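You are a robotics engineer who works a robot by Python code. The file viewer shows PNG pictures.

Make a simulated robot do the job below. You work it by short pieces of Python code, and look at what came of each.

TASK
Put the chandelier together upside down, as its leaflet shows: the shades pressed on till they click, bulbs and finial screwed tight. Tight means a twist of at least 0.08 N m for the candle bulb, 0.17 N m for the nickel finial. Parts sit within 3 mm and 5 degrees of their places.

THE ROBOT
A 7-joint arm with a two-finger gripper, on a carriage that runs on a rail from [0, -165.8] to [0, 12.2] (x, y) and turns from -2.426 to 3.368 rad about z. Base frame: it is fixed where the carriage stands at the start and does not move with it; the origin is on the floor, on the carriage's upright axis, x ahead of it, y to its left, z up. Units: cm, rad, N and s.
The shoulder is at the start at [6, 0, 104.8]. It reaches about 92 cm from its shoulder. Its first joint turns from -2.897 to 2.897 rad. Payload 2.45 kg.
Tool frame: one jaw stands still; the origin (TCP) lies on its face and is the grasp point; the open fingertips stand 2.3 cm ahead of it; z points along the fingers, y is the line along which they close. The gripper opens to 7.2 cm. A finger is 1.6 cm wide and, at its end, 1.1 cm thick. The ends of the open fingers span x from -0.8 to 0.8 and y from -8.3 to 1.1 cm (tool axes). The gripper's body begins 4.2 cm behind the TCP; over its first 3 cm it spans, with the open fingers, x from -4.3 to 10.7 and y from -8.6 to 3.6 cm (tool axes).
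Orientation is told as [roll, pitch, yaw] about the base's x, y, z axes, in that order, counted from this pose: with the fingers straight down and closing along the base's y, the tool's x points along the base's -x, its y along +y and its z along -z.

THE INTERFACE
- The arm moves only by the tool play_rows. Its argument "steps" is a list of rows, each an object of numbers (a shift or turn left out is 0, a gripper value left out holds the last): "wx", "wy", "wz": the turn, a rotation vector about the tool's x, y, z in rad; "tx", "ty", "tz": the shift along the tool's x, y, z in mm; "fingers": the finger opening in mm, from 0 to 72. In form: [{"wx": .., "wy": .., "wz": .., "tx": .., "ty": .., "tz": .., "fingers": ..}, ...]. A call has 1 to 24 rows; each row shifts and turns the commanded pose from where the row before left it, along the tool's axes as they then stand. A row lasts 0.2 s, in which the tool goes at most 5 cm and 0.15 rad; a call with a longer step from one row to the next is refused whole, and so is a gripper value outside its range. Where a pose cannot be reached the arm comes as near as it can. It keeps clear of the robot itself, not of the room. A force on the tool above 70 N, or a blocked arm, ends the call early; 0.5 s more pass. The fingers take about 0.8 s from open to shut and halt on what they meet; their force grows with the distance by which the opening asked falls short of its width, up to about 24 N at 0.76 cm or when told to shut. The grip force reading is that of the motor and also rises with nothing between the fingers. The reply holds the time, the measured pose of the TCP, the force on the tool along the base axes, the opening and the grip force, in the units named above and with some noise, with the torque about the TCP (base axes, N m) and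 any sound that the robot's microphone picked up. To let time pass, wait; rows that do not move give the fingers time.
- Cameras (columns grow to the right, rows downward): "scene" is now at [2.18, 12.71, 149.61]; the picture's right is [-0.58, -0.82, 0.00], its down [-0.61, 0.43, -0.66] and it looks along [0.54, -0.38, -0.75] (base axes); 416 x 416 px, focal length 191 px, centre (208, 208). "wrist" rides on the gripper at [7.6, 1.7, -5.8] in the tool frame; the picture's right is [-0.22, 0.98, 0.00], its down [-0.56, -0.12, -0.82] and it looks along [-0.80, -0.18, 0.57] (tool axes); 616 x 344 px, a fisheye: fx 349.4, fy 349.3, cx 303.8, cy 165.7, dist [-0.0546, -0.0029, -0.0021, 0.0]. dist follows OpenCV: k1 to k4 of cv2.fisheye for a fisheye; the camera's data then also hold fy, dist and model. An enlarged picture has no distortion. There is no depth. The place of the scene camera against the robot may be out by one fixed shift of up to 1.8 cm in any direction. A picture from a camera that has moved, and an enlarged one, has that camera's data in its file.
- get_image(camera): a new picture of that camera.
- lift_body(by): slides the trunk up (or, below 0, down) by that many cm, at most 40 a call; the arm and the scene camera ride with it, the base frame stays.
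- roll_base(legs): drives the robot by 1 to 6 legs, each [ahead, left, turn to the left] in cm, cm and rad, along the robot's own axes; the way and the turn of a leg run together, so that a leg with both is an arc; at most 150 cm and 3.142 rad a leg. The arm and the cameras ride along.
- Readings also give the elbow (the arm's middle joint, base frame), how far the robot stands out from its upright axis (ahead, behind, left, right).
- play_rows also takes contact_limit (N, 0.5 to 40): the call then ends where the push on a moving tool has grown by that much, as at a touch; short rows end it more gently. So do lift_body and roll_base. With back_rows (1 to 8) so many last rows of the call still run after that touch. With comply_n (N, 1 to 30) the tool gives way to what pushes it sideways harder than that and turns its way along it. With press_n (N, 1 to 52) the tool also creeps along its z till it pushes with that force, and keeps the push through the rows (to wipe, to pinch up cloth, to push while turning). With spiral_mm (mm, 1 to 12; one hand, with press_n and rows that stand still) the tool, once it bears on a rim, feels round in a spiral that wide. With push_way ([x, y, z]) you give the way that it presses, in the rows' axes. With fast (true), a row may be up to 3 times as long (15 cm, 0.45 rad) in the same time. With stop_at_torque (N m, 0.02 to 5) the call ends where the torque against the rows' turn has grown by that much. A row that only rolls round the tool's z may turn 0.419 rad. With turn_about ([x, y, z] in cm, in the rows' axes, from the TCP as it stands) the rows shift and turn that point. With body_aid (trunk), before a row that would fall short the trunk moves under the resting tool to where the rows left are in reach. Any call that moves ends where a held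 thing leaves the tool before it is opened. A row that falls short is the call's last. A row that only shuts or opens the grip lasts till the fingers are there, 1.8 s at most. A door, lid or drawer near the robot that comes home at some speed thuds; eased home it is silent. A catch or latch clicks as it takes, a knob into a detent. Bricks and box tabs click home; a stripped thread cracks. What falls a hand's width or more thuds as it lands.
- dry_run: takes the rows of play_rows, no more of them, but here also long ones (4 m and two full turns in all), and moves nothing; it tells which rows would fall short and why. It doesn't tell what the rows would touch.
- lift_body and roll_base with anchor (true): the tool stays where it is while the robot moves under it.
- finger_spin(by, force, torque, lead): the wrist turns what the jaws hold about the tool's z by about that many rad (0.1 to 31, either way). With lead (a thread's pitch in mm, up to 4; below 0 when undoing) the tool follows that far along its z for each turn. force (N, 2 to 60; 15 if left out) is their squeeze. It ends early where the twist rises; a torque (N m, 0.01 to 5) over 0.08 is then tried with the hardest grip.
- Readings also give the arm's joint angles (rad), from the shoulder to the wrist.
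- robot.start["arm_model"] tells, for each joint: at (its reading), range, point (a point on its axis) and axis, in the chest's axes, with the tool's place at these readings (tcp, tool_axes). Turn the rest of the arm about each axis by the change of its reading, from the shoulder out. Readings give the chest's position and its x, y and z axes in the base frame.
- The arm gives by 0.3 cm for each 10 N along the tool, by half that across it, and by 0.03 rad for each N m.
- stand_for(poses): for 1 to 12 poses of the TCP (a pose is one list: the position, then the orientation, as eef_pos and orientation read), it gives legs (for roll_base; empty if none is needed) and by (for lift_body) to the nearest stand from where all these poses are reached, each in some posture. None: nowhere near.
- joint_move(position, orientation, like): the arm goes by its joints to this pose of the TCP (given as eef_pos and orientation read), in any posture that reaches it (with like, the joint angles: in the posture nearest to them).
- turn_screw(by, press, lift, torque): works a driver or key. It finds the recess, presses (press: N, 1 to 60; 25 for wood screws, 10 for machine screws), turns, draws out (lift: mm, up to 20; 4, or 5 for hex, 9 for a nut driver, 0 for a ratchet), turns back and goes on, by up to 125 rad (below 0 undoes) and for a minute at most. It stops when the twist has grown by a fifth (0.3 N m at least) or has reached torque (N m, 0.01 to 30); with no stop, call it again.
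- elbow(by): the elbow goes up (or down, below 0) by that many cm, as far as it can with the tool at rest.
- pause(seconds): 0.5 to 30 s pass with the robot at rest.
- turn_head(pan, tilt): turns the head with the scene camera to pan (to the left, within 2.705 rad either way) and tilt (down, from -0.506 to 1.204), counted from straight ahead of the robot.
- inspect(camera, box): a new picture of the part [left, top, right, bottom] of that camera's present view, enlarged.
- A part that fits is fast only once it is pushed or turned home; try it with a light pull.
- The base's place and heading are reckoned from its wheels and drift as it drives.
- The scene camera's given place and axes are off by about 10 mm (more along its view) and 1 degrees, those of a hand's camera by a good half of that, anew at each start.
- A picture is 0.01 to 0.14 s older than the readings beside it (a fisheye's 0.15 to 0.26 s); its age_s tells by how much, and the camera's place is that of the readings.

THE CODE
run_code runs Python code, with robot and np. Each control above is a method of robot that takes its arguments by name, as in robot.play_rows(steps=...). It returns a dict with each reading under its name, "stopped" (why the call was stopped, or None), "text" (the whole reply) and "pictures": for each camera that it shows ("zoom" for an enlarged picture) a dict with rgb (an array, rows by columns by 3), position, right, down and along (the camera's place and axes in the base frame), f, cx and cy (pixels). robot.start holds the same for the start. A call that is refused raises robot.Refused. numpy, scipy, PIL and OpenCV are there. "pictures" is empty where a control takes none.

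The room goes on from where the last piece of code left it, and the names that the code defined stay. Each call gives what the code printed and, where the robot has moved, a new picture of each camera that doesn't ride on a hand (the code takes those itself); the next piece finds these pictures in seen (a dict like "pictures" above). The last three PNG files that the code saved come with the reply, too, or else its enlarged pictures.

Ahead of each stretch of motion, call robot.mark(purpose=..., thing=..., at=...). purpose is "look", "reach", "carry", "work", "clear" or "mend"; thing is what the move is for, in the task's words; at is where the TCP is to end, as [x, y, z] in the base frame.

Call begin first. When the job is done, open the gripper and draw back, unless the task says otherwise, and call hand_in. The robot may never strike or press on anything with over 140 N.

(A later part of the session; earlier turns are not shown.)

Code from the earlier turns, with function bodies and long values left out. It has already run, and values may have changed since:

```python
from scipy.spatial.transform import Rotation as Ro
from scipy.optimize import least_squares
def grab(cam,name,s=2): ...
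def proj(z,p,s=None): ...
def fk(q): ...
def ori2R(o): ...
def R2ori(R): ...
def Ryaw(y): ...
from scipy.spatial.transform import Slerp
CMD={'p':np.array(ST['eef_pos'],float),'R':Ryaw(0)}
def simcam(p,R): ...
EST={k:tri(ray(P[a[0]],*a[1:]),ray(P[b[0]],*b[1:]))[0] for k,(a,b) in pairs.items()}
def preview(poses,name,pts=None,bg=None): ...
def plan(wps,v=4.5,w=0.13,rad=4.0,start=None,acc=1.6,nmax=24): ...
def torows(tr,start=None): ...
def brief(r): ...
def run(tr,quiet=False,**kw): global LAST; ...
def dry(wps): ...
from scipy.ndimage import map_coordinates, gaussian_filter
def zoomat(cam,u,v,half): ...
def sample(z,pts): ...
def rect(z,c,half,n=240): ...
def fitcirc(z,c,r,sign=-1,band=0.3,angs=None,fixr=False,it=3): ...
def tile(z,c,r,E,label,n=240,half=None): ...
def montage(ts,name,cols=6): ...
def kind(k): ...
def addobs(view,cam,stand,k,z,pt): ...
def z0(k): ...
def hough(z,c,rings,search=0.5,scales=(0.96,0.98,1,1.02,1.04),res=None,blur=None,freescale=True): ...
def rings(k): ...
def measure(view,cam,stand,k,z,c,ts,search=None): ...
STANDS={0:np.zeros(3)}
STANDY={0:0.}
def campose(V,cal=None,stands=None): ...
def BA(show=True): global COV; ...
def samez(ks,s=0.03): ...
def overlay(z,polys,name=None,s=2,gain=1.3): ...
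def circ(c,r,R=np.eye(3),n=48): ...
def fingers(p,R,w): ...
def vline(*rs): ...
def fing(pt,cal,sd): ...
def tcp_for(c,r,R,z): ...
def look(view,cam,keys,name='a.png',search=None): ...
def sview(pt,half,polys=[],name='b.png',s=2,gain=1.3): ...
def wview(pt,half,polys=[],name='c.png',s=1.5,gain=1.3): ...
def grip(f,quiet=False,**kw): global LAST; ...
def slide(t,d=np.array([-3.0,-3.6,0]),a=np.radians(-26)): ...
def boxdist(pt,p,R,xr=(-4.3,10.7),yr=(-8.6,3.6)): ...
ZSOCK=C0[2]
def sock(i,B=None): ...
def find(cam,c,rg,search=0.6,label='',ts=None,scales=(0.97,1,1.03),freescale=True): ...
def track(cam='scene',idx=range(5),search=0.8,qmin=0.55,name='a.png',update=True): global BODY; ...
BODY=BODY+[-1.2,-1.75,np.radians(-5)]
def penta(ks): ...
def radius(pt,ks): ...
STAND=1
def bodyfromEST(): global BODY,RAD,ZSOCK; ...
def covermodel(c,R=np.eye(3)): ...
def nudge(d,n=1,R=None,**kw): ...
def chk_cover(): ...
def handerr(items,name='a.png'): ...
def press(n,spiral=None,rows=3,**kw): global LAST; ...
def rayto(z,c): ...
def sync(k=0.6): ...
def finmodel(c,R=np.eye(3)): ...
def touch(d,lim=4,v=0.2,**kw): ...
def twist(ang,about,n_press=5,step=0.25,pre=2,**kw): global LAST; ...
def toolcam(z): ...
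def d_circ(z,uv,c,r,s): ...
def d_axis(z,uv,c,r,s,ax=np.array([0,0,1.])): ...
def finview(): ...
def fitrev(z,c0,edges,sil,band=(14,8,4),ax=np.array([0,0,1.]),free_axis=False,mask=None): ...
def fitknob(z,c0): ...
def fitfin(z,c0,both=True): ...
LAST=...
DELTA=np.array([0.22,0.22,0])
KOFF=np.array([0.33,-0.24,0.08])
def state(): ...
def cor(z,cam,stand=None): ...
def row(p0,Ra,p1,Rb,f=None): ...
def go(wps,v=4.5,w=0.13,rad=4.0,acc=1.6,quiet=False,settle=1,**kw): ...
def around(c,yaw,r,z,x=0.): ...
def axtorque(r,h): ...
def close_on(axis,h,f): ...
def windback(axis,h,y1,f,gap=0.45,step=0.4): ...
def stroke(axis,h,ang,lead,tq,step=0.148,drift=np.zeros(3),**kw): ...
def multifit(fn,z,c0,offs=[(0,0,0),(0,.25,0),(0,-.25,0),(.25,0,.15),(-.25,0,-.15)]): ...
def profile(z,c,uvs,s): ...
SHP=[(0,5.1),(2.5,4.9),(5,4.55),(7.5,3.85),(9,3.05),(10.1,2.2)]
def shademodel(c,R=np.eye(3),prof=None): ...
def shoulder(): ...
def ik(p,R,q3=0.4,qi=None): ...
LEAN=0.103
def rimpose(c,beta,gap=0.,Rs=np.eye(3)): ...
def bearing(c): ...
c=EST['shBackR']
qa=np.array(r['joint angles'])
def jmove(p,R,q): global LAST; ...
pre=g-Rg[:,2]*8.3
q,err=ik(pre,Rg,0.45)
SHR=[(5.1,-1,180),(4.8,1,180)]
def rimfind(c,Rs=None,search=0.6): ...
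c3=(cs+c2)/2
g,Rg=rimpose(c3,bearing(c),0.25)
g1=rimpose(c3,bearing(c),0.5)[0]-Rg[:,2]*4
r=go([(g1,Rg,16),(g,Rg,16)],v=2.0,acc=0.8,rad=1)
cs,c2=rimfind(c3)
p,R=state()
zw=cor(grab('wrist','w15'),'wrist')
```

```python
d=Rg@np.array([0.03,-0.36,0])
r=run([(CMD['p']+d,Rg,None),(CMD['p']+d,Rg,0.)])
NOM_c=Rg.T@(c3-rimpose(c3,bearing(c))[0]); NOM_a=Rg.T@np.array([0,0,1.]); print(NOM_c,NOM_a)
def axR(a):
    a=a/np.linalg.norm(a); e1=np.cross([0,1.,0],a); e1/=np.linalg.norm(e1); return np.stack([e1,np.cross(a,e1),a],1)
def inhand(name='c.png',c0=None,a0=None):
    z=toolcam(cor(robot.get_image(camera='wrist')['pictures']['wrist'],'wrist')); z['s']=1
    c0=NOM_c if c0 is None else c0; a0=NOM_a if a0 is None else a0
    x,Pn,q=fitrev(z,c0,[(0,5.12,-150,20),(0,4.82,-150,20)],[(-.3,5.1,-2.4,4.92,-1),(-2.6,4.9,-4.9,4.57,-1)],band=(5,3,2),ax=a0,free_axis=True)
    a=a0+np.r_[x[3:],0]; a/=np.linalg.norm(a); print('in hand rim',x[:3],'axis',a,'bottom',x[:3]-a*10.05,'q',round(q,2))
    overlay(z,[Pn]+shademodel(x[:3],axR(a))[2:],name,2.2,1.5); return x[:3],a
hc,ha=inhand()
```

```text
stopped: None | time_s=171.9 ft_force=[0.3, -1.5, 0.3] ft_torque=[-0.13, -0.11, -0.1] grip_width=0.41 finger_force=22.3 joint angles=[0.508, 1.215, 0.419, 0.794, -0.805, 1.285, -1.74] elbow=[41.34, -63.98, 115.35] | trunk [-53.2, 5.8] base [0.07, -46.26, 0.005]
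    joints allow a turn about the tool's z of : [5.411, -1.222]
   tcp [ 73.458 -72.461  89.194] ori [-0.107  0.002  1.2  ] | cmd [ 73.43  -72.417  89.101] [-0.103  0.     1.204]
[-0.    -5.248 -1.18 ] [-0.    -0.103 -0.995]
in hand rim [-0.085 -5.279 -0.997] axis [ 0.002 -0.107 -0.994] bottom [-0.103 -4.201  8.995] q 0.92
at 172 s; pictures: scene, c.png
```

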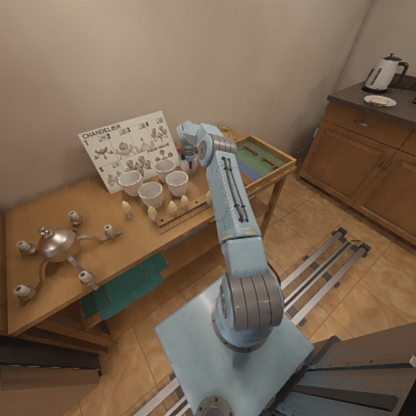

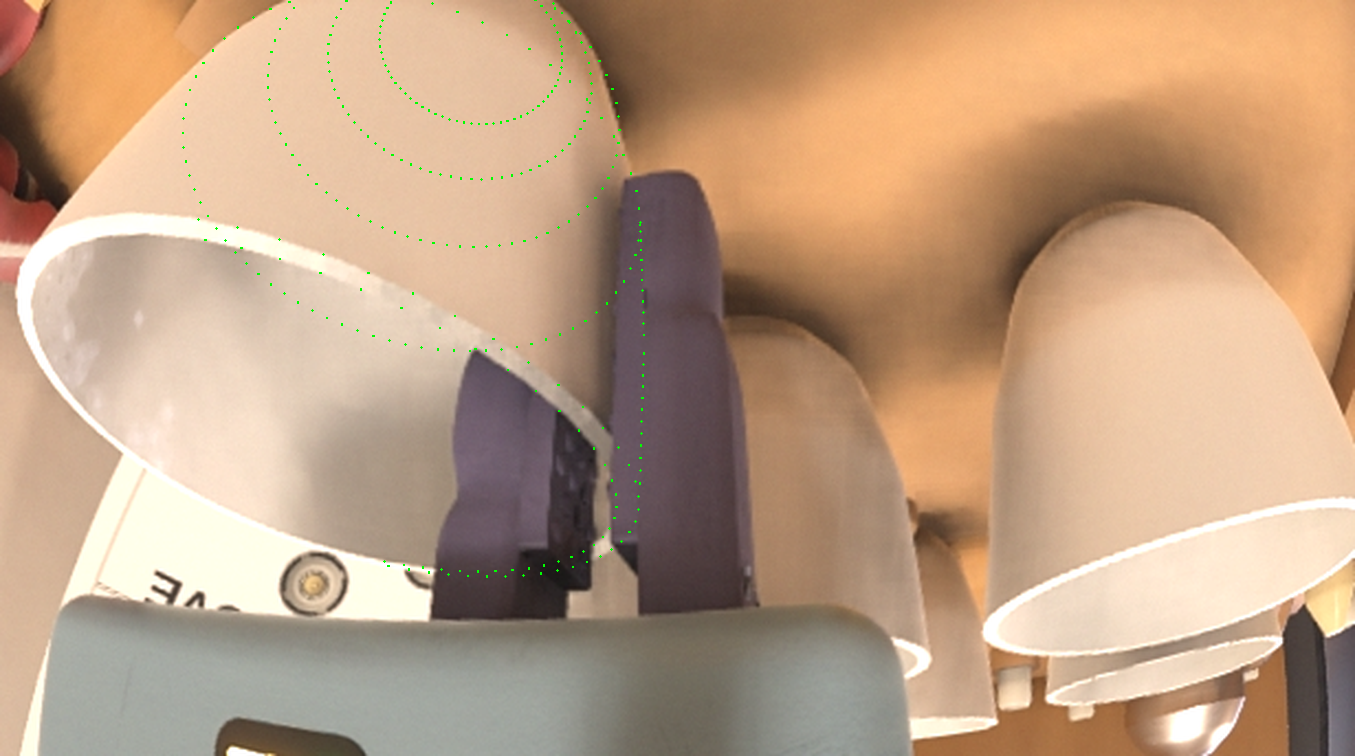

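```python
from scipy.spatial import cKDTree
def revpts(top,prof,step=0.6):
    d=np.array([a for a,b in prof],float); r=np.array([b for a,b in prof],float); s=np.r_[0,np.cumsum(np.hypot(np.diff(d),np.diff(r)))]; o=[]
    for t in np.linspace(0,s[-1],int(s[-1]/step)+2):
        rr=np.interp(t,s,r); o.append(circ(np.array(top)-[0,0,np.interp(t,s,d)],rr,n=max(6,int(2*np.pi*rr/step))))
    return np.vstack(o)
BULBP=[(0,0),(0,.55),(2,1.5),(4.6,1.75),(6.4,1.45),(8.2,.7),(9.8,.62)]
DOMEP=[(0,0),(0,.8),(1.5,1.22),(3.1,1.55),(4.3,1.6),(5.5,3.9),(7.2,5.3),(9,5.8),(13,5.8)]
ONTRAY={'shBackM','shBackL','shFrontL','shFrontR','bulbA','bulbB','bulbC','bulbD','bulbE'}; SHON=set(); BULBON=set()
ZSEAT=ZSOCK-3.25; ZBULB=ZSOCK+8.3
def obstacles(skip=()):
    o={'dome':revpts([BODY[0],BODY[1],98.3],DOMEP)}
    for k in ONTRAY: o[k]=revpts(EST[k],SHP if k.startswith('sh') else BULBP)
    for i in range(5):
        s=sock(i); o['sock%d'%i]=revpts(s,[(0,1.2),(.3,1.4),(3.25,1.4),(3.25,2.4),(5,2.3)])
        if i in SHON: o['shade%d'%i]=np.vstack([revpts([s[0],s[1],ZSEAT+10.05],SHP),revpts([s[0],s[1],ZSEAT+10.05],[(a,b-.3) for a,b in SHP])])
        if i in BULBON: o['bulb%d'%i]=revpts([s[0],s[1],ZBULB],BULBP)
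    return {k:v for k,v in o.items() if k not in skip}
WALLY=13.7
def handboxes(f): 
    f=f/10; return {'body':([-2.4,-8.7,-8.6],[2.4,3.6,-4.2]),'box':([-4.4,-6.5,-9.8],[-2,2.6,-4.2]),'cam':([2,-0.5,-9.3],[10.7,4.0,-4.2]),'fix':([-.85,-.1,-4.2],[.85,1.6,2.3]),'mov':([-.85,-f-1.7,-4.2],[.85,-f,2.3])}
def clear(tr,held=None,skip=(),show=True):
    ob=obstacles(skip); out={}
    allp=np.vstack(list(ob.values())); lab=np.concatenate([[k]*len(v) for k,v in ob.items()]); T=cKDTree(allp)
    def put(k,d): out[k]=min(out.get(k,99),round(float(d),2))
    seq=[(CMD['p'],CMD['R'],CMD['f'])]+list(tr)
    for (pa,Ra,fa),(pb,Rb,fb) in zip(seq[:-1],seq[1:]):
        sl=Slerp([0,1],Ro.from_matrix([Ra,Rb]))
        for t in (.33,.67,1):
            p=pa+(pb-pa)*t; R=sl(t).as_matrix(); Q=(allp-p)@R
            for k,(lo,hi) in handboxes(CMD['f'] if fb is None else fb).items():
                d=np.linalg.norm(np.maximum(np.maximum(lo-Q,Q-hi),0),axis=1); j=d.argmin(); put(k+'-'+lab[j],d[j])
                put(k+'-wall',WALLY-p[1]-np.maximum(R[1]*lo,R[1]*hi).sum())
            put('wrist-wall',WALLY-(p-R[:,2]*19)[1]-5.2)
            if held is not None:
                W=p+held@R.T; d,j=T.query(W); m=d.argmin(); put('held-'+lab[j[m]],d[m]); put('held-wall',WALLY-W[:,1].max())
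    o=sorted(out.items(),key=lambda a:a[1])[:6]
    if show: print('clear',o)
    return o[0][1]
def shadeR(beta,a):
    R=Ryaw(beta+np.pi/2); v=R@a; w=np.cross(v,[0,0,1.]); return Ro.from_rotvec(w/np.linalg.norm(w)*np.arcsin(np.linalg.norm(w))).as_matrix()@R
def shadepose(b,beta=None):
    R=shadeR(bearing(b) if beta is None else beta,ha); return np.array(b,float)-R@(hc-ha*10.05),R
def heldshade(): return hc+revpts([0,0,0],SHP,1.0)@axR(ha).T
S=sock(2); p0=CMD['p'].copy()
wp=[(p0+[0,0,3],Rg),(p0+[-1.2,0.2,13.2],Rg),shadepose([52,-16,93.8]),shadepose([S[0]-.5,S[1],93]),shadepose(S+[0,0,1.2])]
tr=plan(wp,rad=[1,3.5,8,3],acc=1.1); print(len(tr))
if dry(wp) and clear(tr,heldshade(),skip=['sock2'])>1.5:
    robot.mark(purpose='carry',thing='shade onto the front left socket',at=shadepose([S[0],S[1],ZSEAT])[0].tolist())
    r=run(tr+[tr[-1]])
    hc,ha=inhand(); p,R=state(); print('kin bottom-socket',p+R@(hc-ha*10.05)-S,'axis',R@ha)
    zs=sview(S+[0,0,4],36,shademodel(p+R@hc,axR(R@ha))+[circ(S,1.18)],'b.png',2.5)
```

```text
26
every row is in reach
clear [('held-shFrontL', 2.94), ('held-wall', 2.95), ('held-shFrontR', 3.0), ('held-shBackM', 3.02), ('held-dome', 3.45), ('body-wall', 4.23)]
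stopped: None | time_s=178.0 ft_force=[-0.6, -0.2, -1.5] ft_torque=[-0.05, 0.03, 0.0] grip_width=0.41 finger_force=21.7 joint angles=[-0.499, 0.979, 0.681, 1.213, -0.997, 1.236, -1.513] elbow=[35.82, -27.01, 124.77] | trunk [-53.2, 5.8] base [0.07, -46.25, 0.005]
    joints allow a turn about the tool's z of : [6.283, -1.571]
   tcp [50.577  1.873 96.73 ] ori [-0.106 -0.     2.393] | cmd [50.532  1.814 96.423] [-0.107  0.002  2.396]
in hand rim [-0.122 -5.182 -1.081] axis [-0.007 -0.106 -0.994] bottom [-0.056 -4.114  8.912] q 0.96
kin bottom-socket [ 0.004 -0.053  1.572] axis [-0.004  0.005  1.   ]
at 178 s; pictures: scene, c.png, b.png
```

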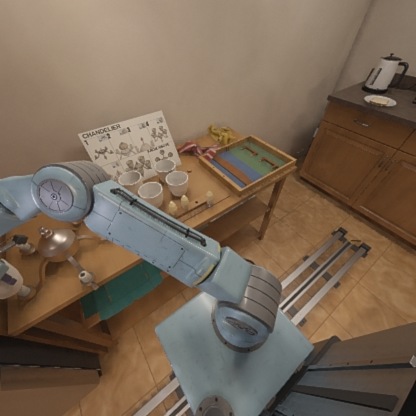

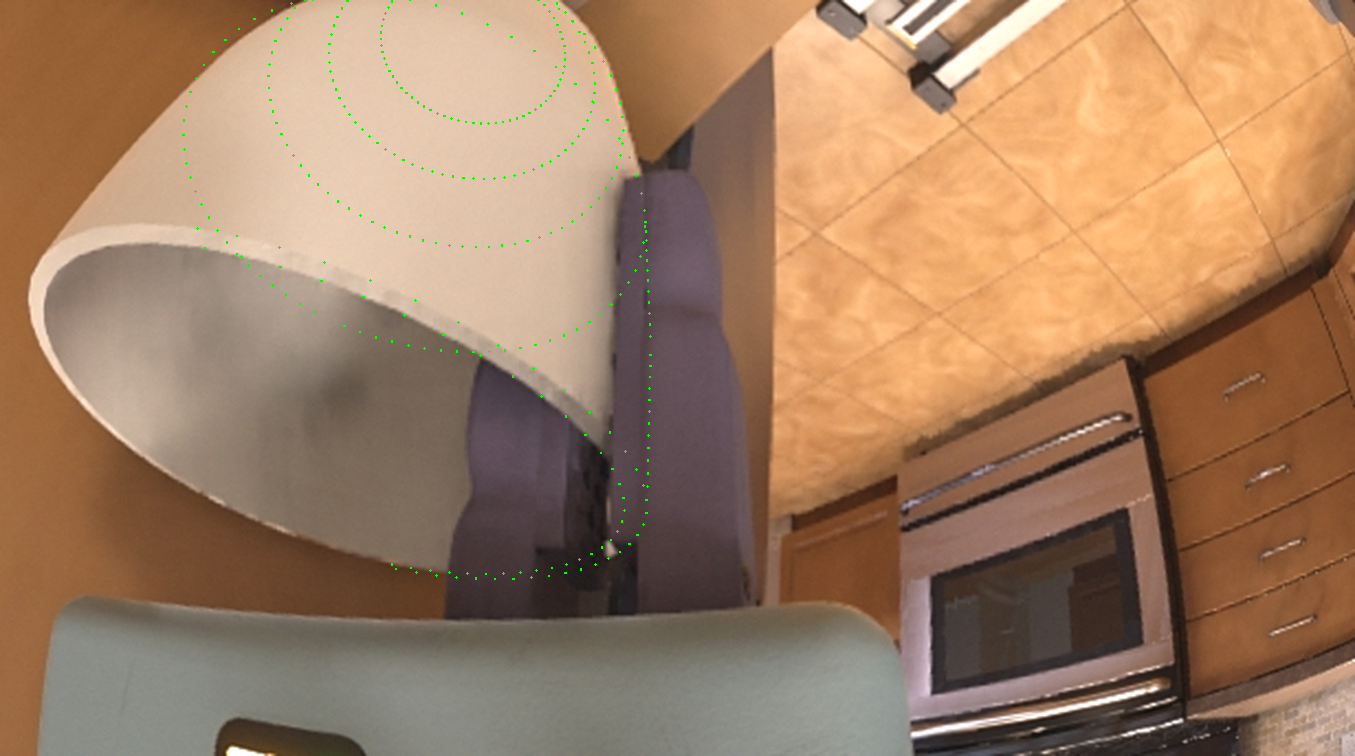

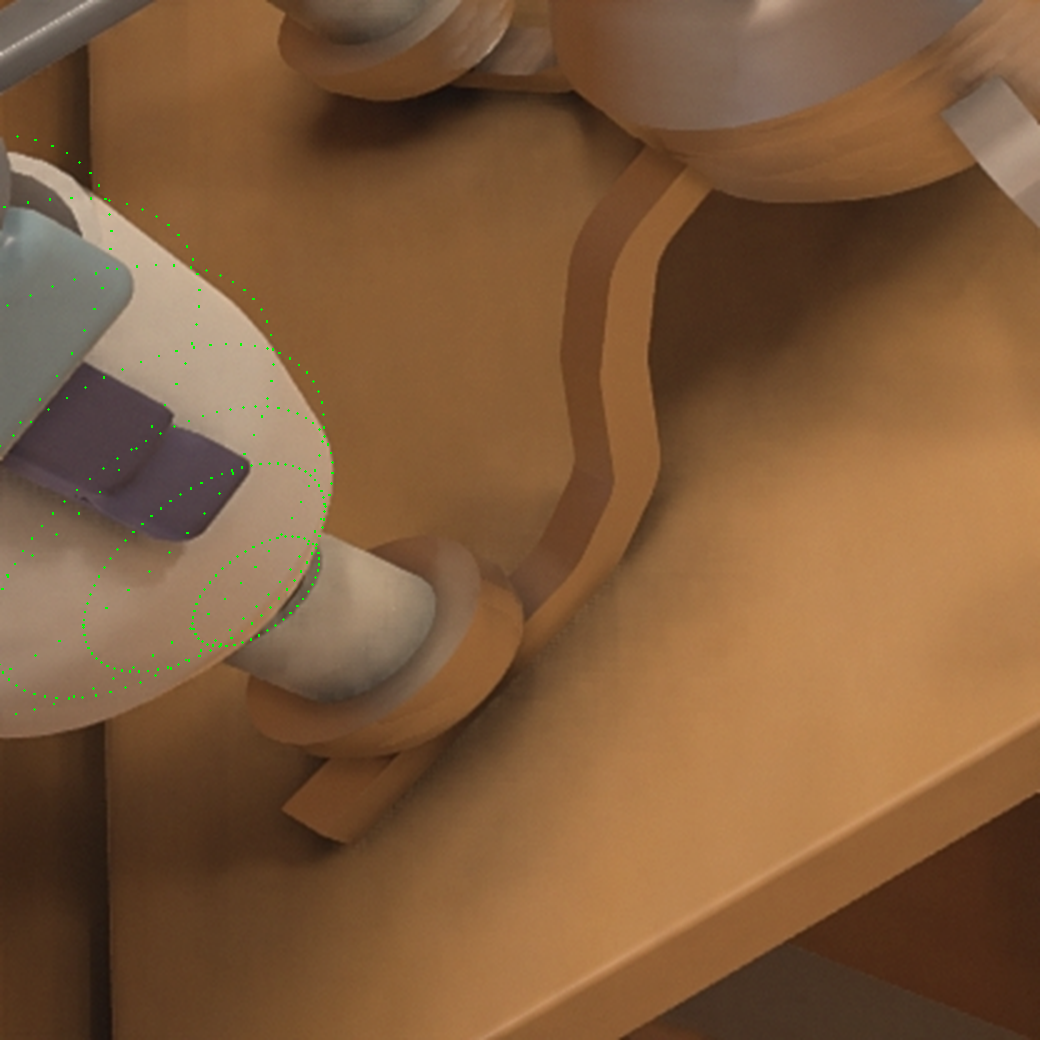

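```python
from scipy.spatial import ConvexHull
from scipy.interpolate import PchipInterpolator
_pf=PchipInterpolator([0,2.5,5,7.5,9,10.05],[5.12,4.9,4.55,3.85,3.05,2.15]); SHD=[(d,float(_pf(d))) for d in np.linspace(0,10.05,25)]
def silfit(z,W,keep,bands=(12,6,3),name='b.png',s=2.5,prior=(0.4,0.4,0.12)):
    I=gaussian_filter(np.log(z['rgb'].astype(float)+12),(.7,.7,0)); U=proj(z,W,1); h=ConvexHull(U).vertices
    A=W[h];B=np.roll(A,-1,0); L=np.linalg.norm(U[h]-np.roll(U[h],-1,0),axis=1); cs=np.r_[0,np.cumsum(L)]; ts=np.arange(0,cs[-1],6.); j=np.searchsorted(cs,ts,'right')-1
    X=A[j]+(B-A)[j]*((ts-cs[j])/L[j])[:,None]; t=(np.roll(U[h],-1,0)-U[h])[j]/L[j][:,None]; N=t[:,::-1]*[1,-1]; m=keep(X); X=X[m];N=N[m]; x=np.zeros(3)
    for b in bands:
        Uu=proj(z,X+x,1); ss=np.arange(-b,b+.01,.25); Q=Uu[:,None]+ss[None,:,None]*N[:,None]
        V=np.stack([map_coordinates(I[...,k],[Q[...,1]-.5,Q[...,0]-.5],order=1,mode='nearest') for k in range(3)],-1)
        G=-np.gradient(gaussian_filter(V[...,2]-0.6*V[...,0],(0,2),mode='nearest'),axis=1); k=G.argmax(1); E=Q[np.arange(len(X)),k]
        ok=(k>0)&(k<len(ss)-1)&(Uu>3).all(1)&(Uu<np.array(I.shape[1::-1])-3).all(1)&(G.max(1)>0.004)
        f=lambda y:np.r_[ok*((proj(z,X+y,1)-E)*N).sum(1)]
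        x=least_squares(lambda y:np.r_[np.arctan(f(y)/(b/3))*(b/3)/3,y/prior],x).x
    if name: overlay(z,[X+x],name,s,1.4)
    return x,(np.abs(f(x))[ok]<1).sum(),len(ok)
def shadeoff(S):
    p,R=state(); top=p+R@hc; Ra=axR(R@ha); W=np.vstack(shademodel(top,Ra,SHD)); z=sview(top-[0,0,7],36 if top[1]>0 else 30,[],None)
    x,n,m=silfit(z,W,lambda X:X[:,2]<top[2]-1); b=top-Ra[:,2]*10.05-S; print('kin',b,'seen corr',x,n,'/',m); return b+x
off=shadeoff(S); print(off)
c_=EST['shFrontR']; z=sview(c_-[0,0,5],25,[],None); print('ref',silfit(z,np.vstack(shademodel(c_,np.eye(3),SHD)),lambda X:X[:,2]<c_[2]-1,name='a.png'))
```

```text
kin [ 0.004 -0.053  1.572] seen corr [-0.477  0.123 -0.027] 38 / 83
[-0.474  0.069  1.545]
ref (array([-0.084,  0.087, -0.004]), np.int64(52), 58)
at 178 s; pictures: b.png, a.png
```

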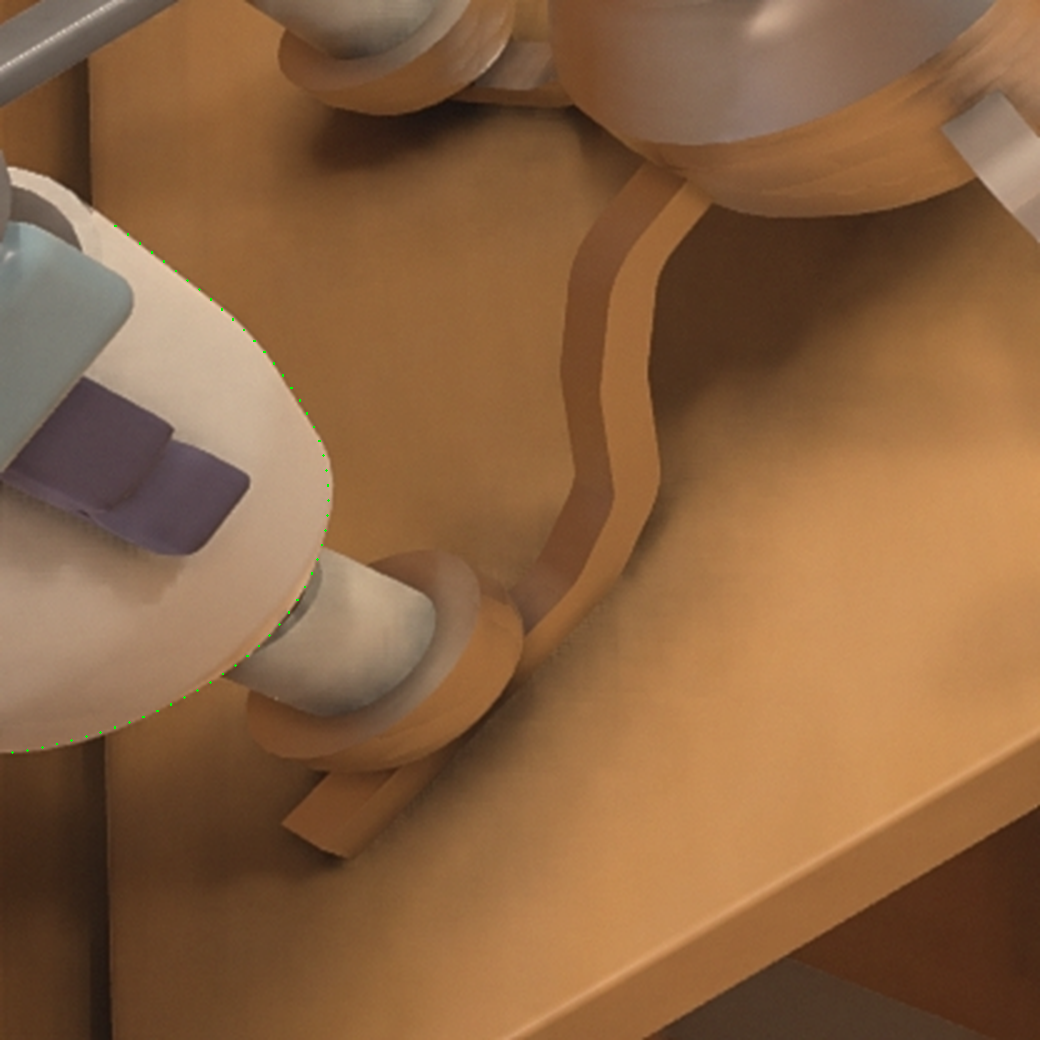

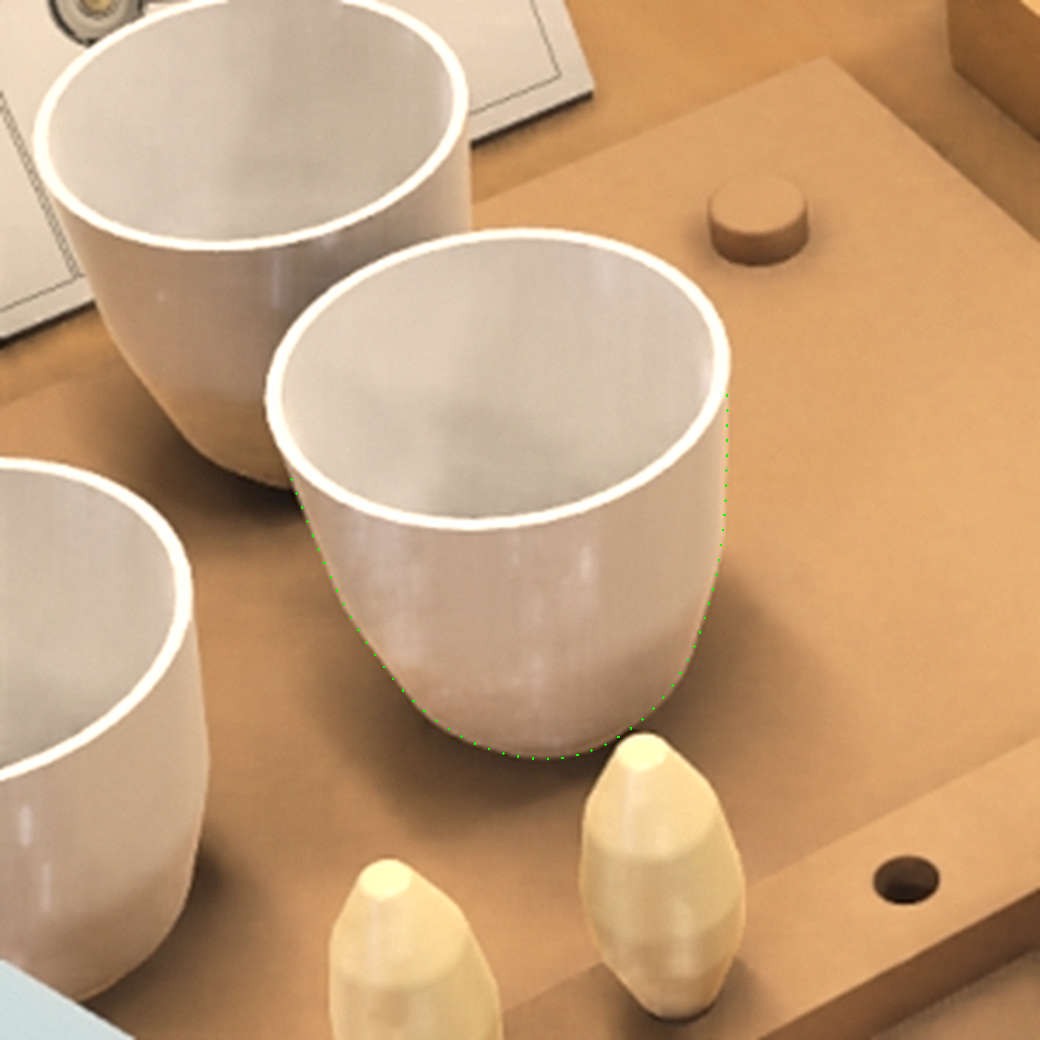

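```python
def lower(corr,dz,first=0.6,lim=5,v=0.3):
    a=CMD['p']+np.r_[corr[:2],-first]; Ra=CMD['R']; n=int(min(22,np.ceil((dz-first)/v)))
    tr=[((CMD['p']+a)/2+np.r_[corr[:2],0]*.3,Ra,None),(a,Ra,None)]+[(a-[0,0,(dz-first)*(i+1)/n],Ra,None) for i in range(n)]
    r=run(tr,contact_limit=lim)
    if r['stopped']: CMD['p']=np.r_[a[:2],state()[0][2]]; CMD['R']=Ra
    return r
r=lower(np.array([0.35,-0.16]),5.2)
hc,ha=inhand(); off=shadeoff(S)
```

```text
stopped: stopped in row 17: the force on the tool changed by as much as was asked; the commanded pose now lies on the row's line, as far along as the tool got | time_s=181.8 ft_force=[-3.3, -4.7, -2.4] ft_torque=[0.2, -0.04, 0.03] grip_width=0.41 finger_force=22.3 joint angles=[-0.497, 1.037, 0.66, 1.246, -1.002, 1.129, -1.454] elbow=[37.09, -26.93, 122.82] | trunk [-53.2, 5.8] base [0.07, -46.26, 0.005]
    joints allow a turn about the tool's z of : [6.283, -1.571]
    heard : snap
    stopped in row 17 : the force on the tool changed by as much as was asked; the commanded pose now lies on the row's line, as far along as the tool got
   tcp [50.796  1.495 92.07 ] ori [-0.114 -0.003  2.396] | cmd [50.882  1.654 91.223] [-0.107  0.002  2.396]
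in hand rim [-0.17  -5.193 -1.07 ] axis [-0.004 -0.103 -0.995] bottom [-0.131 -4.154  8.926] q 0.92
kin [ 0.212 -0.27  -3.055] seen corr [-0.336  0.217 -0.013] 45 / 75
at 182 s; pictures: scene, c.png, b.png
```

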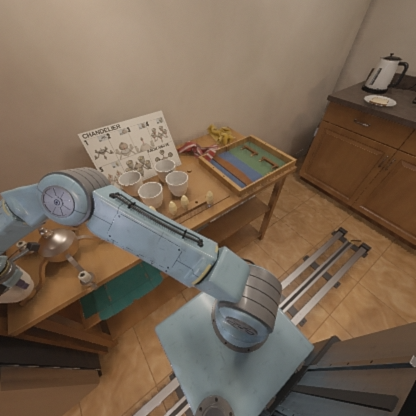

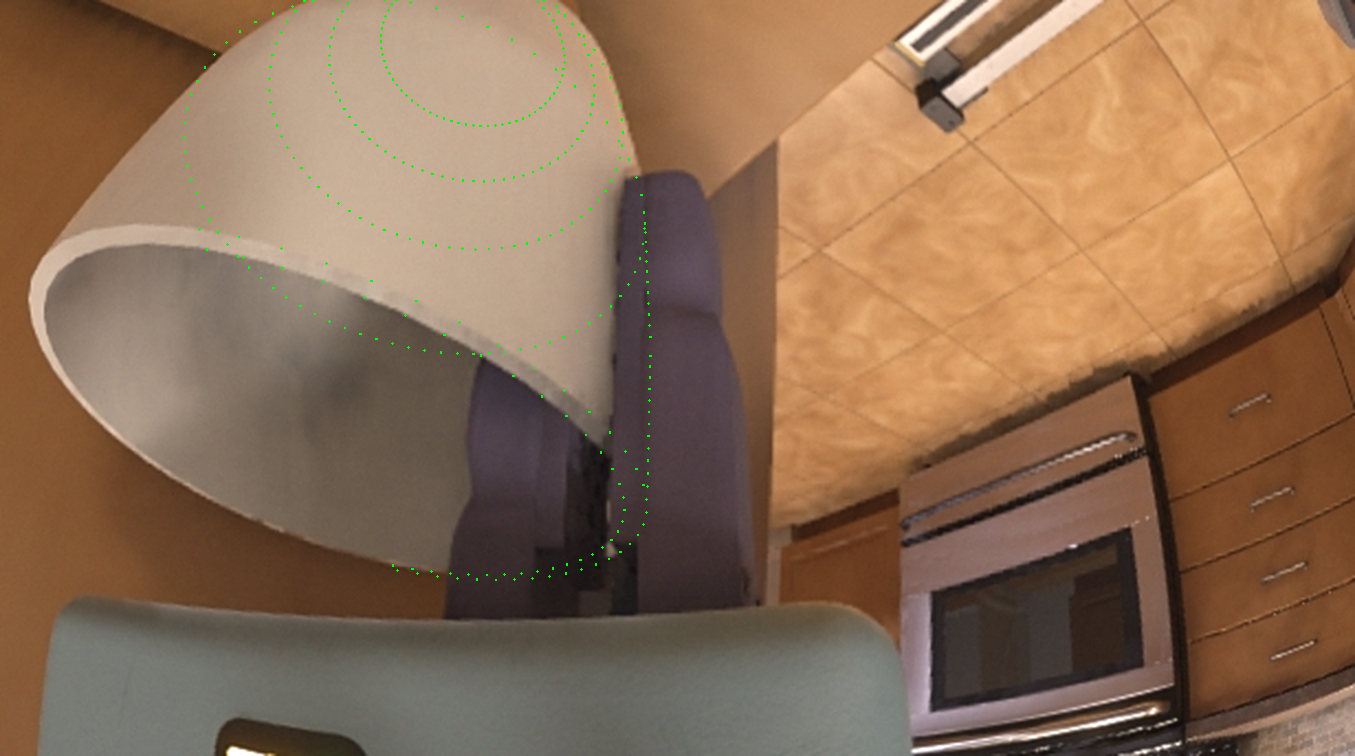

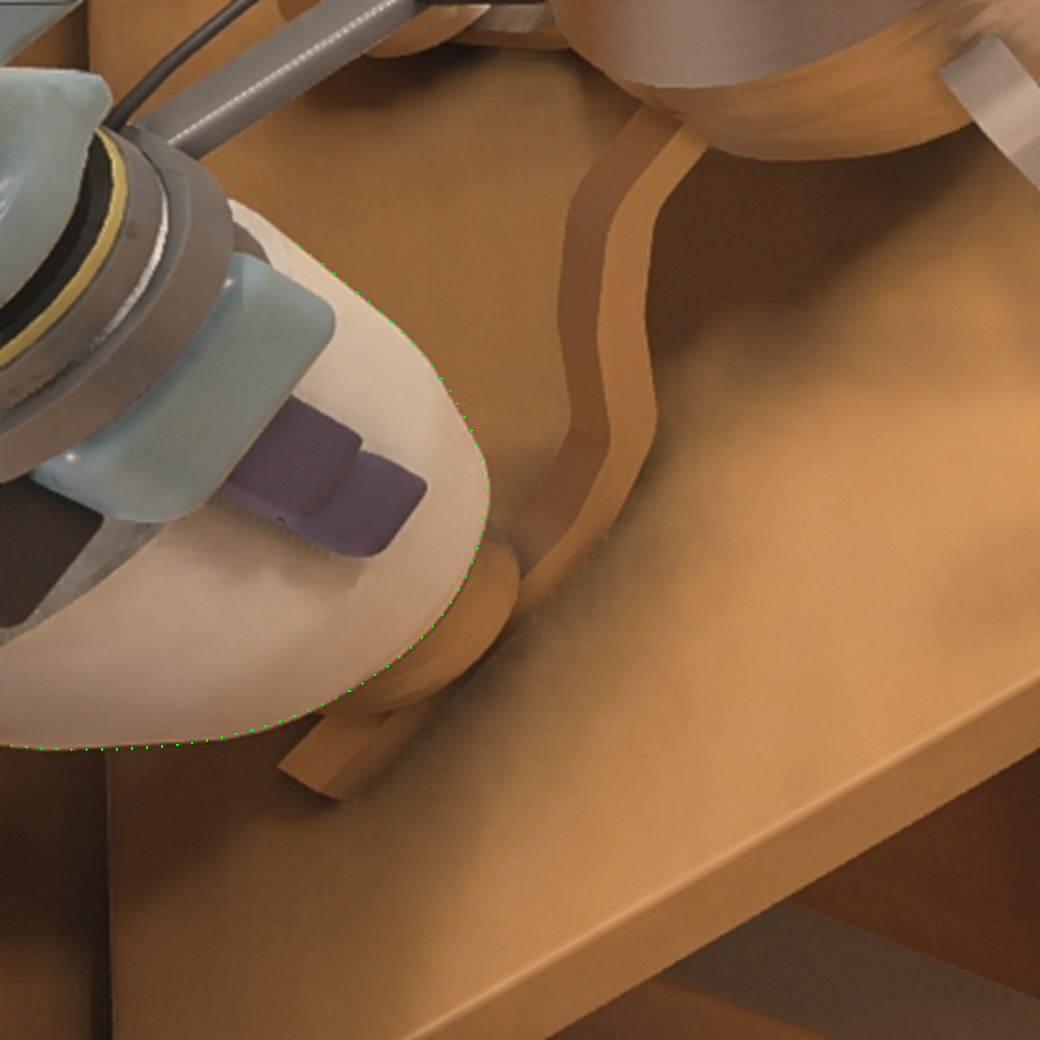

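```python
def pulltest(dz=0.18):
    a=CMD['p']+[0,0,dz]; z0_=state()[0][2]
    r=run([(a,CMD['R'],None)]*3,quiet=True); print('pull: rose %.2f'%(state()[0][2]-z0_),'F',r['ft_force'],r.get('mean force'),'heard',r.get('heard'),r['stopped']); return r
robot.mark(purpose='work',thing='shade: light pull to check the click',at=(CMD['p']+[0,0,.2]).tolist())
r=pulltest(0.2)
```

```text
pull: rose 0.25 F [-1.6, -1.0, -0.7] [-1.56, -1.4, -1.51] heard pop None
at 183 s; pictures: scene
```

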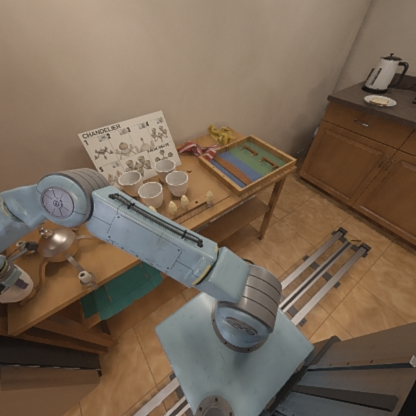

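```python
robot.mark(purpose='work',thing='shade: press it home again',at=(CMD['p']-[0,0,.5]).tolist())
r=nudge([-0.06,-0.08,1.6],2,quiet=True); print(r['ft_force'],r.get('heard'))
r=touch([0,0,-2.9],14,v=0.2)
hc,ha=inhand(); off=shadeoff(S)
```

```text
[-0.6, 0.5, -2.1] None
stopped: stopped in row 9: the force on the tool changed by as much as was asked; the commanded pose now lies on the row's line, as far along as the tool got | time_s=185.5 ft_force=[-0.7, -1.1, 0.8] ft_torque=[-0.03, 0.02, -0.06] grip_width=0.41 finger_force=22.2 joint angles=[-0.497, 1.019, 0.658, 1.239, -0.993, 1.15, -1.47] elbow=[36.62, -26.8, 123.48] | trunk [-53.2, 5.8] base [0.07, -46.25, 0.005]
    joints allow a turn about the tool's z of : [6.283, -1.571]
    stopped in row 9 : the force on the tool changed by as much as was asked; the commanded pose now lies on the row's line, as far along as the tool got
   tcp [50.895  1.644 93.107] ori [-0.114 -0.003  2.393] | cmd [50.822  1.574 90.97 ] [-0.107  0.002  2.396]
in hand rim [-0.231 -5.209 -0.99 ] axis [-0.004 -0.113 -0.994] bottom [-0.194 -4.072  8.996] q 0.92
kin [ 0.229 -0.144 -2.096] seen corr [-0.104  0.138 -0.001] 44 / 76
at 186 s; pictures: scene, c.png, b.png
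```

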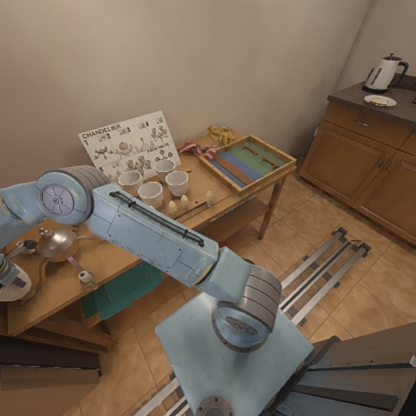

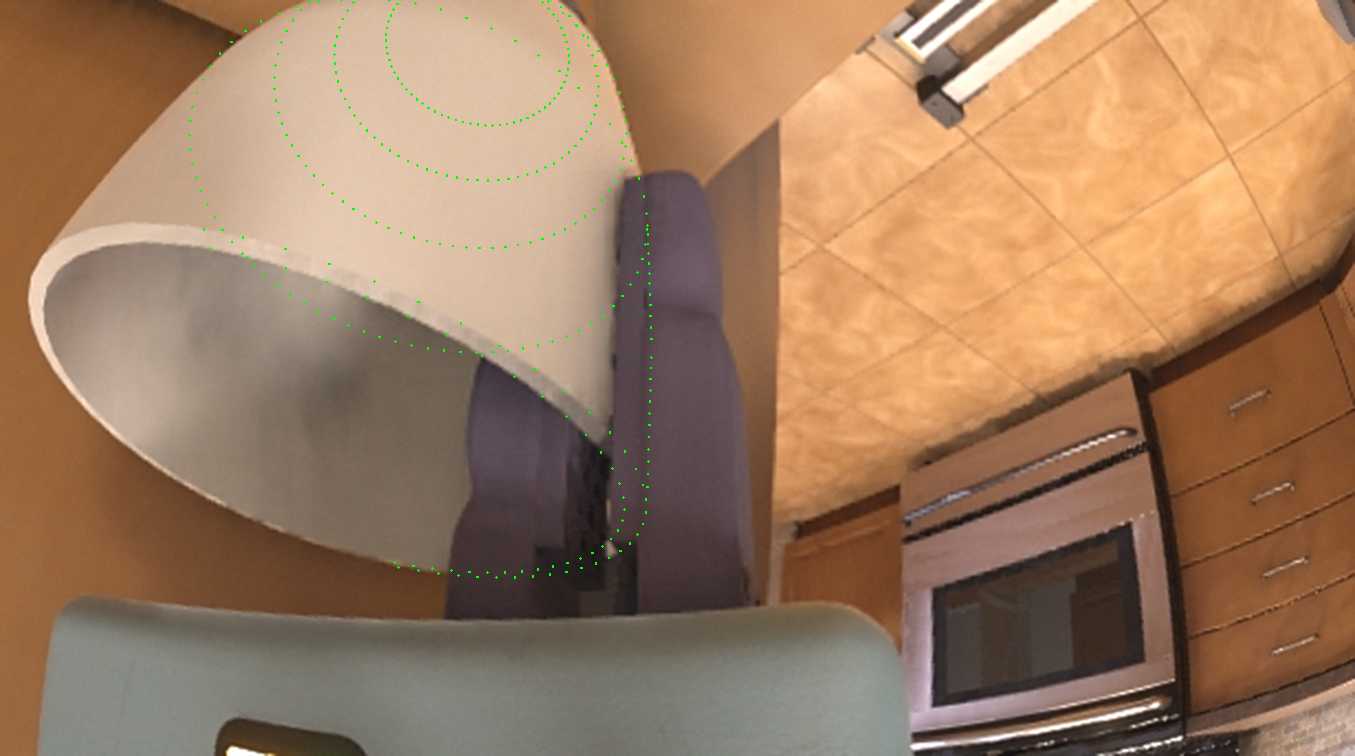

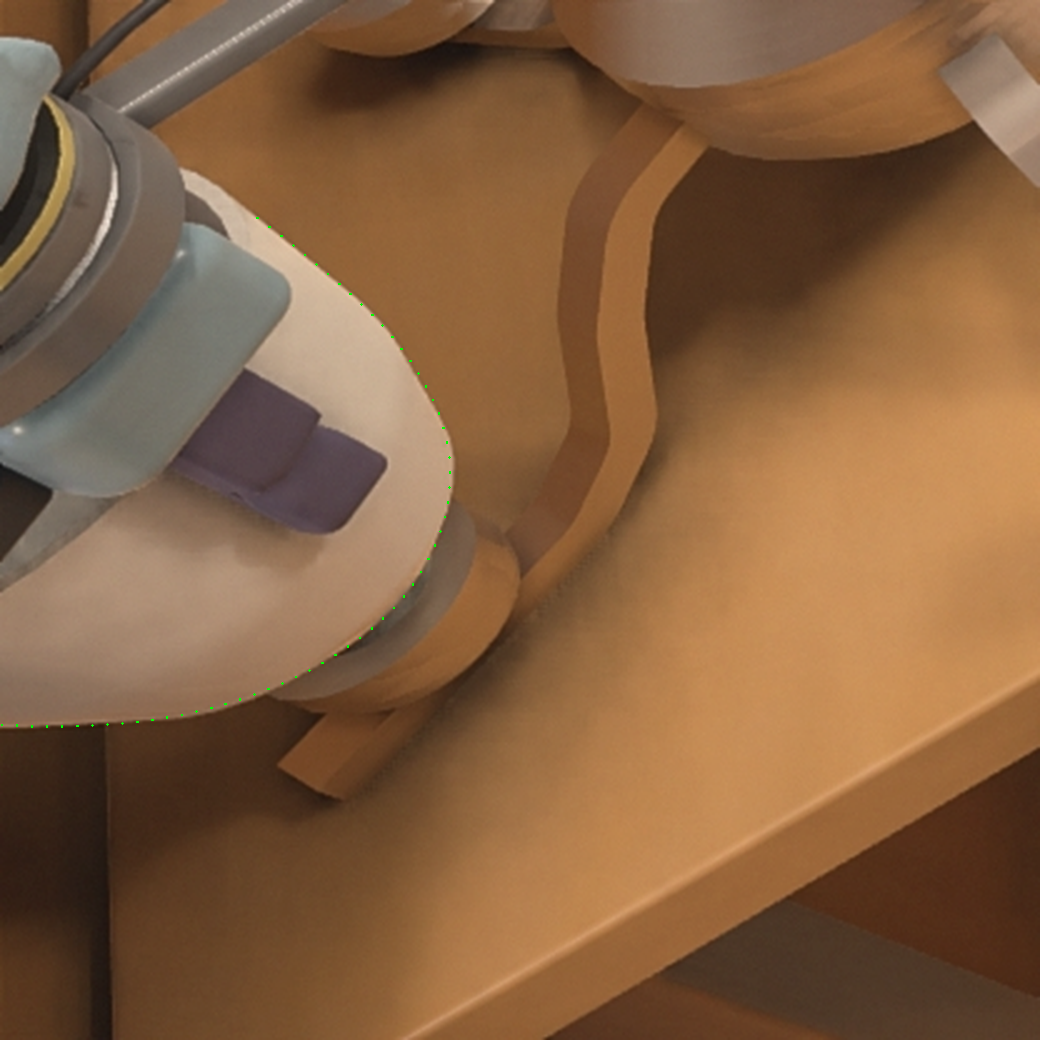

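```python
robot.mark(purpose='mend',thing='shade: lift clear and press home again',at=[50.8,1.6,92.0])
r=go([(CMD['p']+[0,0,3.4],CMD['R'])],v=1.5,acc=0.8,contact_limit=10)
if not r['stopped']:
    hc,ha=inhand(); off=shadeoff(S); print(off,state()[1]@ha)
```

```text
stopped: None | time_s=187.3 ft_force=[0.7, 0.2, -1.8] ft_torque=[-0.06, 0.05, -0.02] grip_width=0.41 finger_force=21.7 joint angles=[-0.499, 0.977, 0.665, 1.216, -0.979, 1.22, -1.522] elbow=[36.01, -26.83, 125.26] | trunk [-53.2, 5.8] base [0.07, -46.26, 0.005]
    joints allow a turn about the tool's z of : [6.283, -1.571]
   tcp [50.79   1.654 96.582] ori [-0.11  -0.001  2.394] | cmd [50.822  1.574 96.507] [-0.107  0.002  2.396]
in hand rim [-0.093 -5.173 -1.105] axis [-0.006 -0.104 -0.995] bottom [-0.032 -4.128  8.89 ] q 0.9
kin [ 0.256 -0.247  1.467] seen corr [-0.477  0.013 -0.035] 37 / 82
[-0.221 -0.234  1.432] [-0.008 -0.     1.   ]
at 187 s; pictures: scene, c.png, b.png
```

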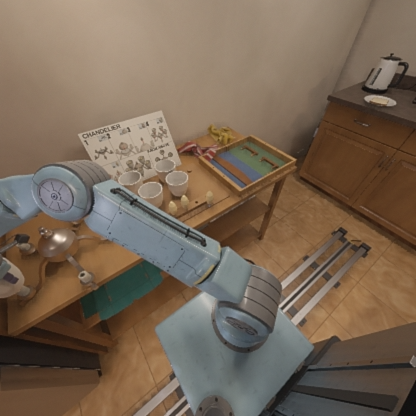

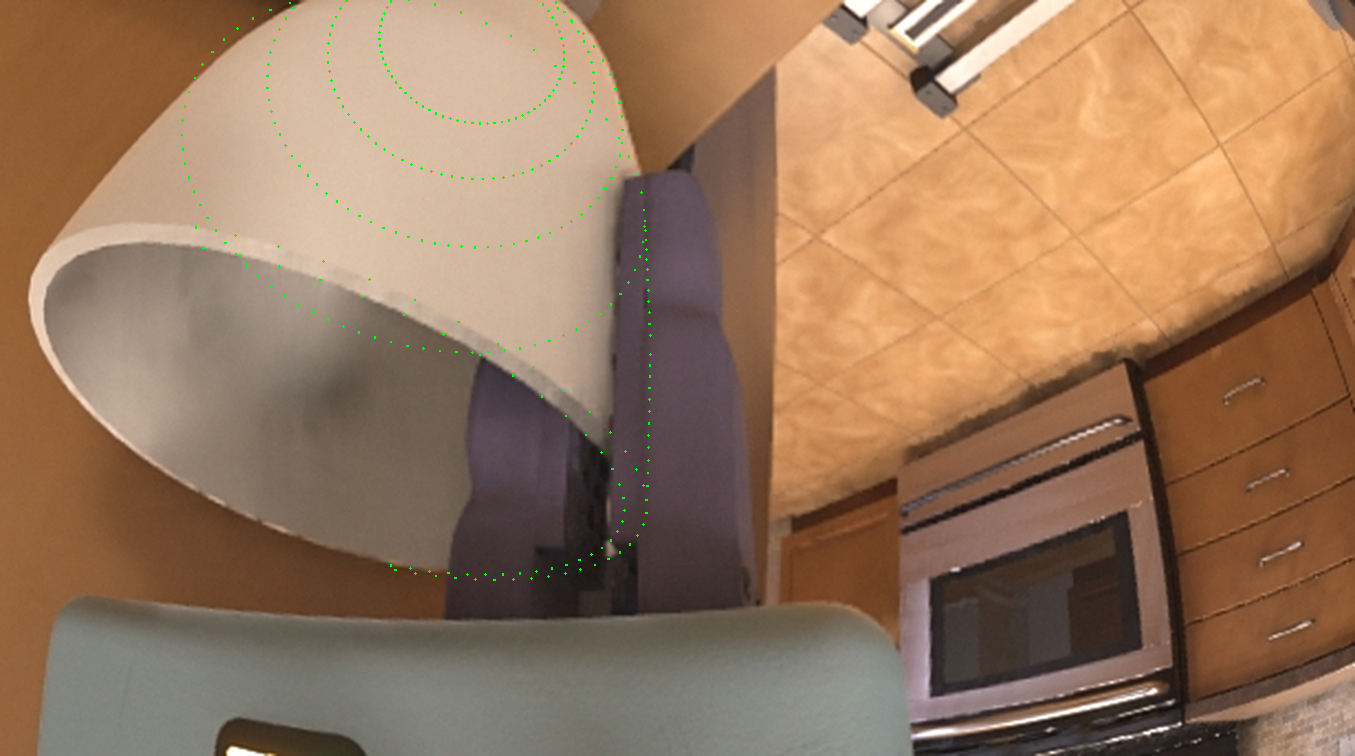

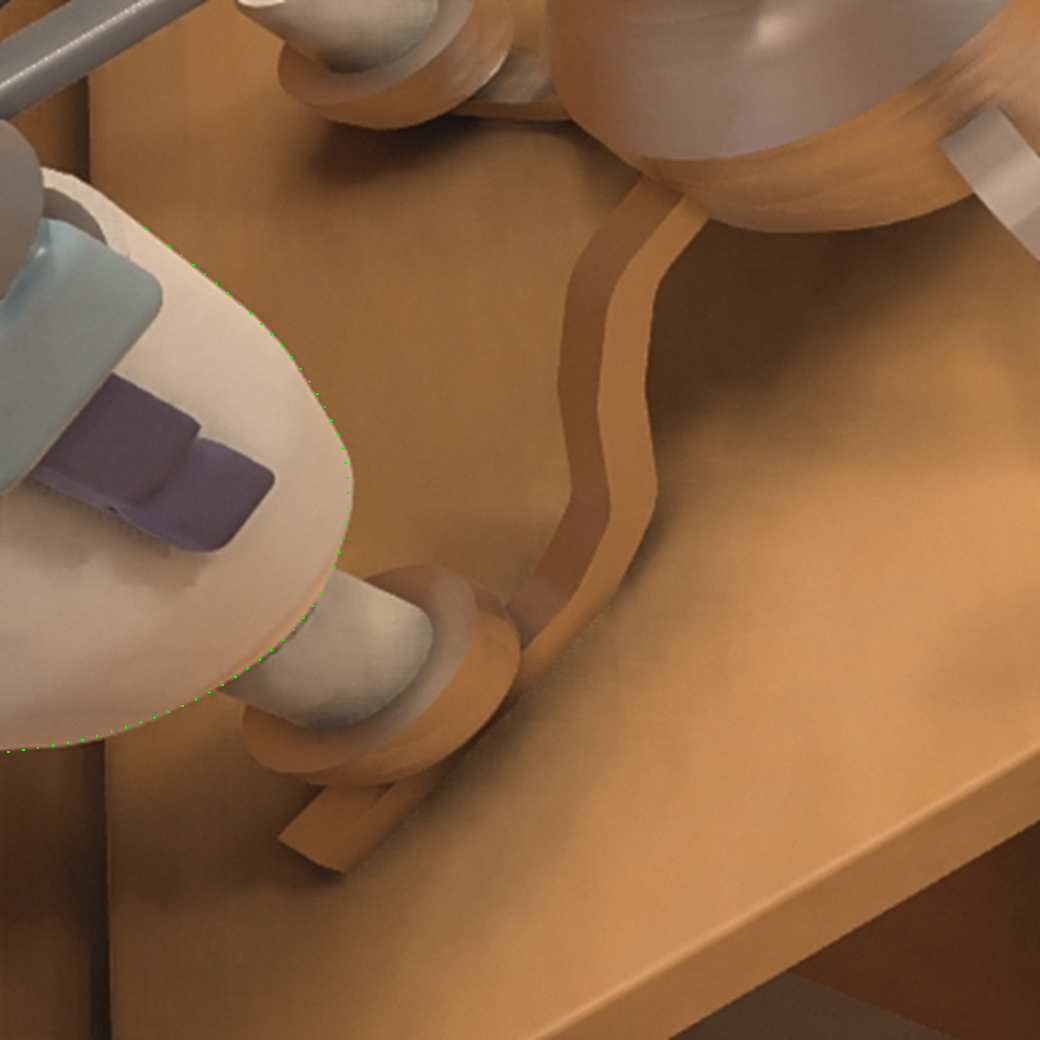

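```python
r=lower(np.array([0.03,0.08]),5.6,lim=12)
hc,ha=inhand(); off=shadeoff(S)
```

```text
stopped: stopped in row 18: the force on the tool changed by as much as was asked; the commanded pose now lies on the row's line, as far along as the tool got | time_s=191.5 ft_force=[-3.2, -3.4, -0.6] ft_torque=[0.01, -0.09, -0.07] grip_width=0.41 finger_force=22.2 joint angles=[-0.504, 1.03, 0.642, 1.251, -0.984, 1.115, -1.452] elbow=[36.91, -26.72, 123.16] | trunk [-53.2, 5.8] base [0.07, -46.25, 0.005]
    joints allow a turn about the tool's z of : [6.283, -1.571]
    heard : snap
    stopped in row 18 : the force on the tool changed by as much as was asked; the commanded pose now lies on the row's line, as far along as the tool got
   tcp [50.836  1.647 91.959] ori [-0.118 -0.003  2.392] | cmd [50.852  1.654 90.907] [-0.107  0.002  2.396]
in hand rim [-0.183 -5.197 -1.057] axis [ 0.001 -0.105 -0.994] bottom [-0.189 -4.138  8.937] q 0.96
kin [ 0.235 -0.081 -3.16 ] seen corr [-0.329  0.093 -0.019] 48 / 74
at 191 s; pictures: scene, c.png, b.png
```

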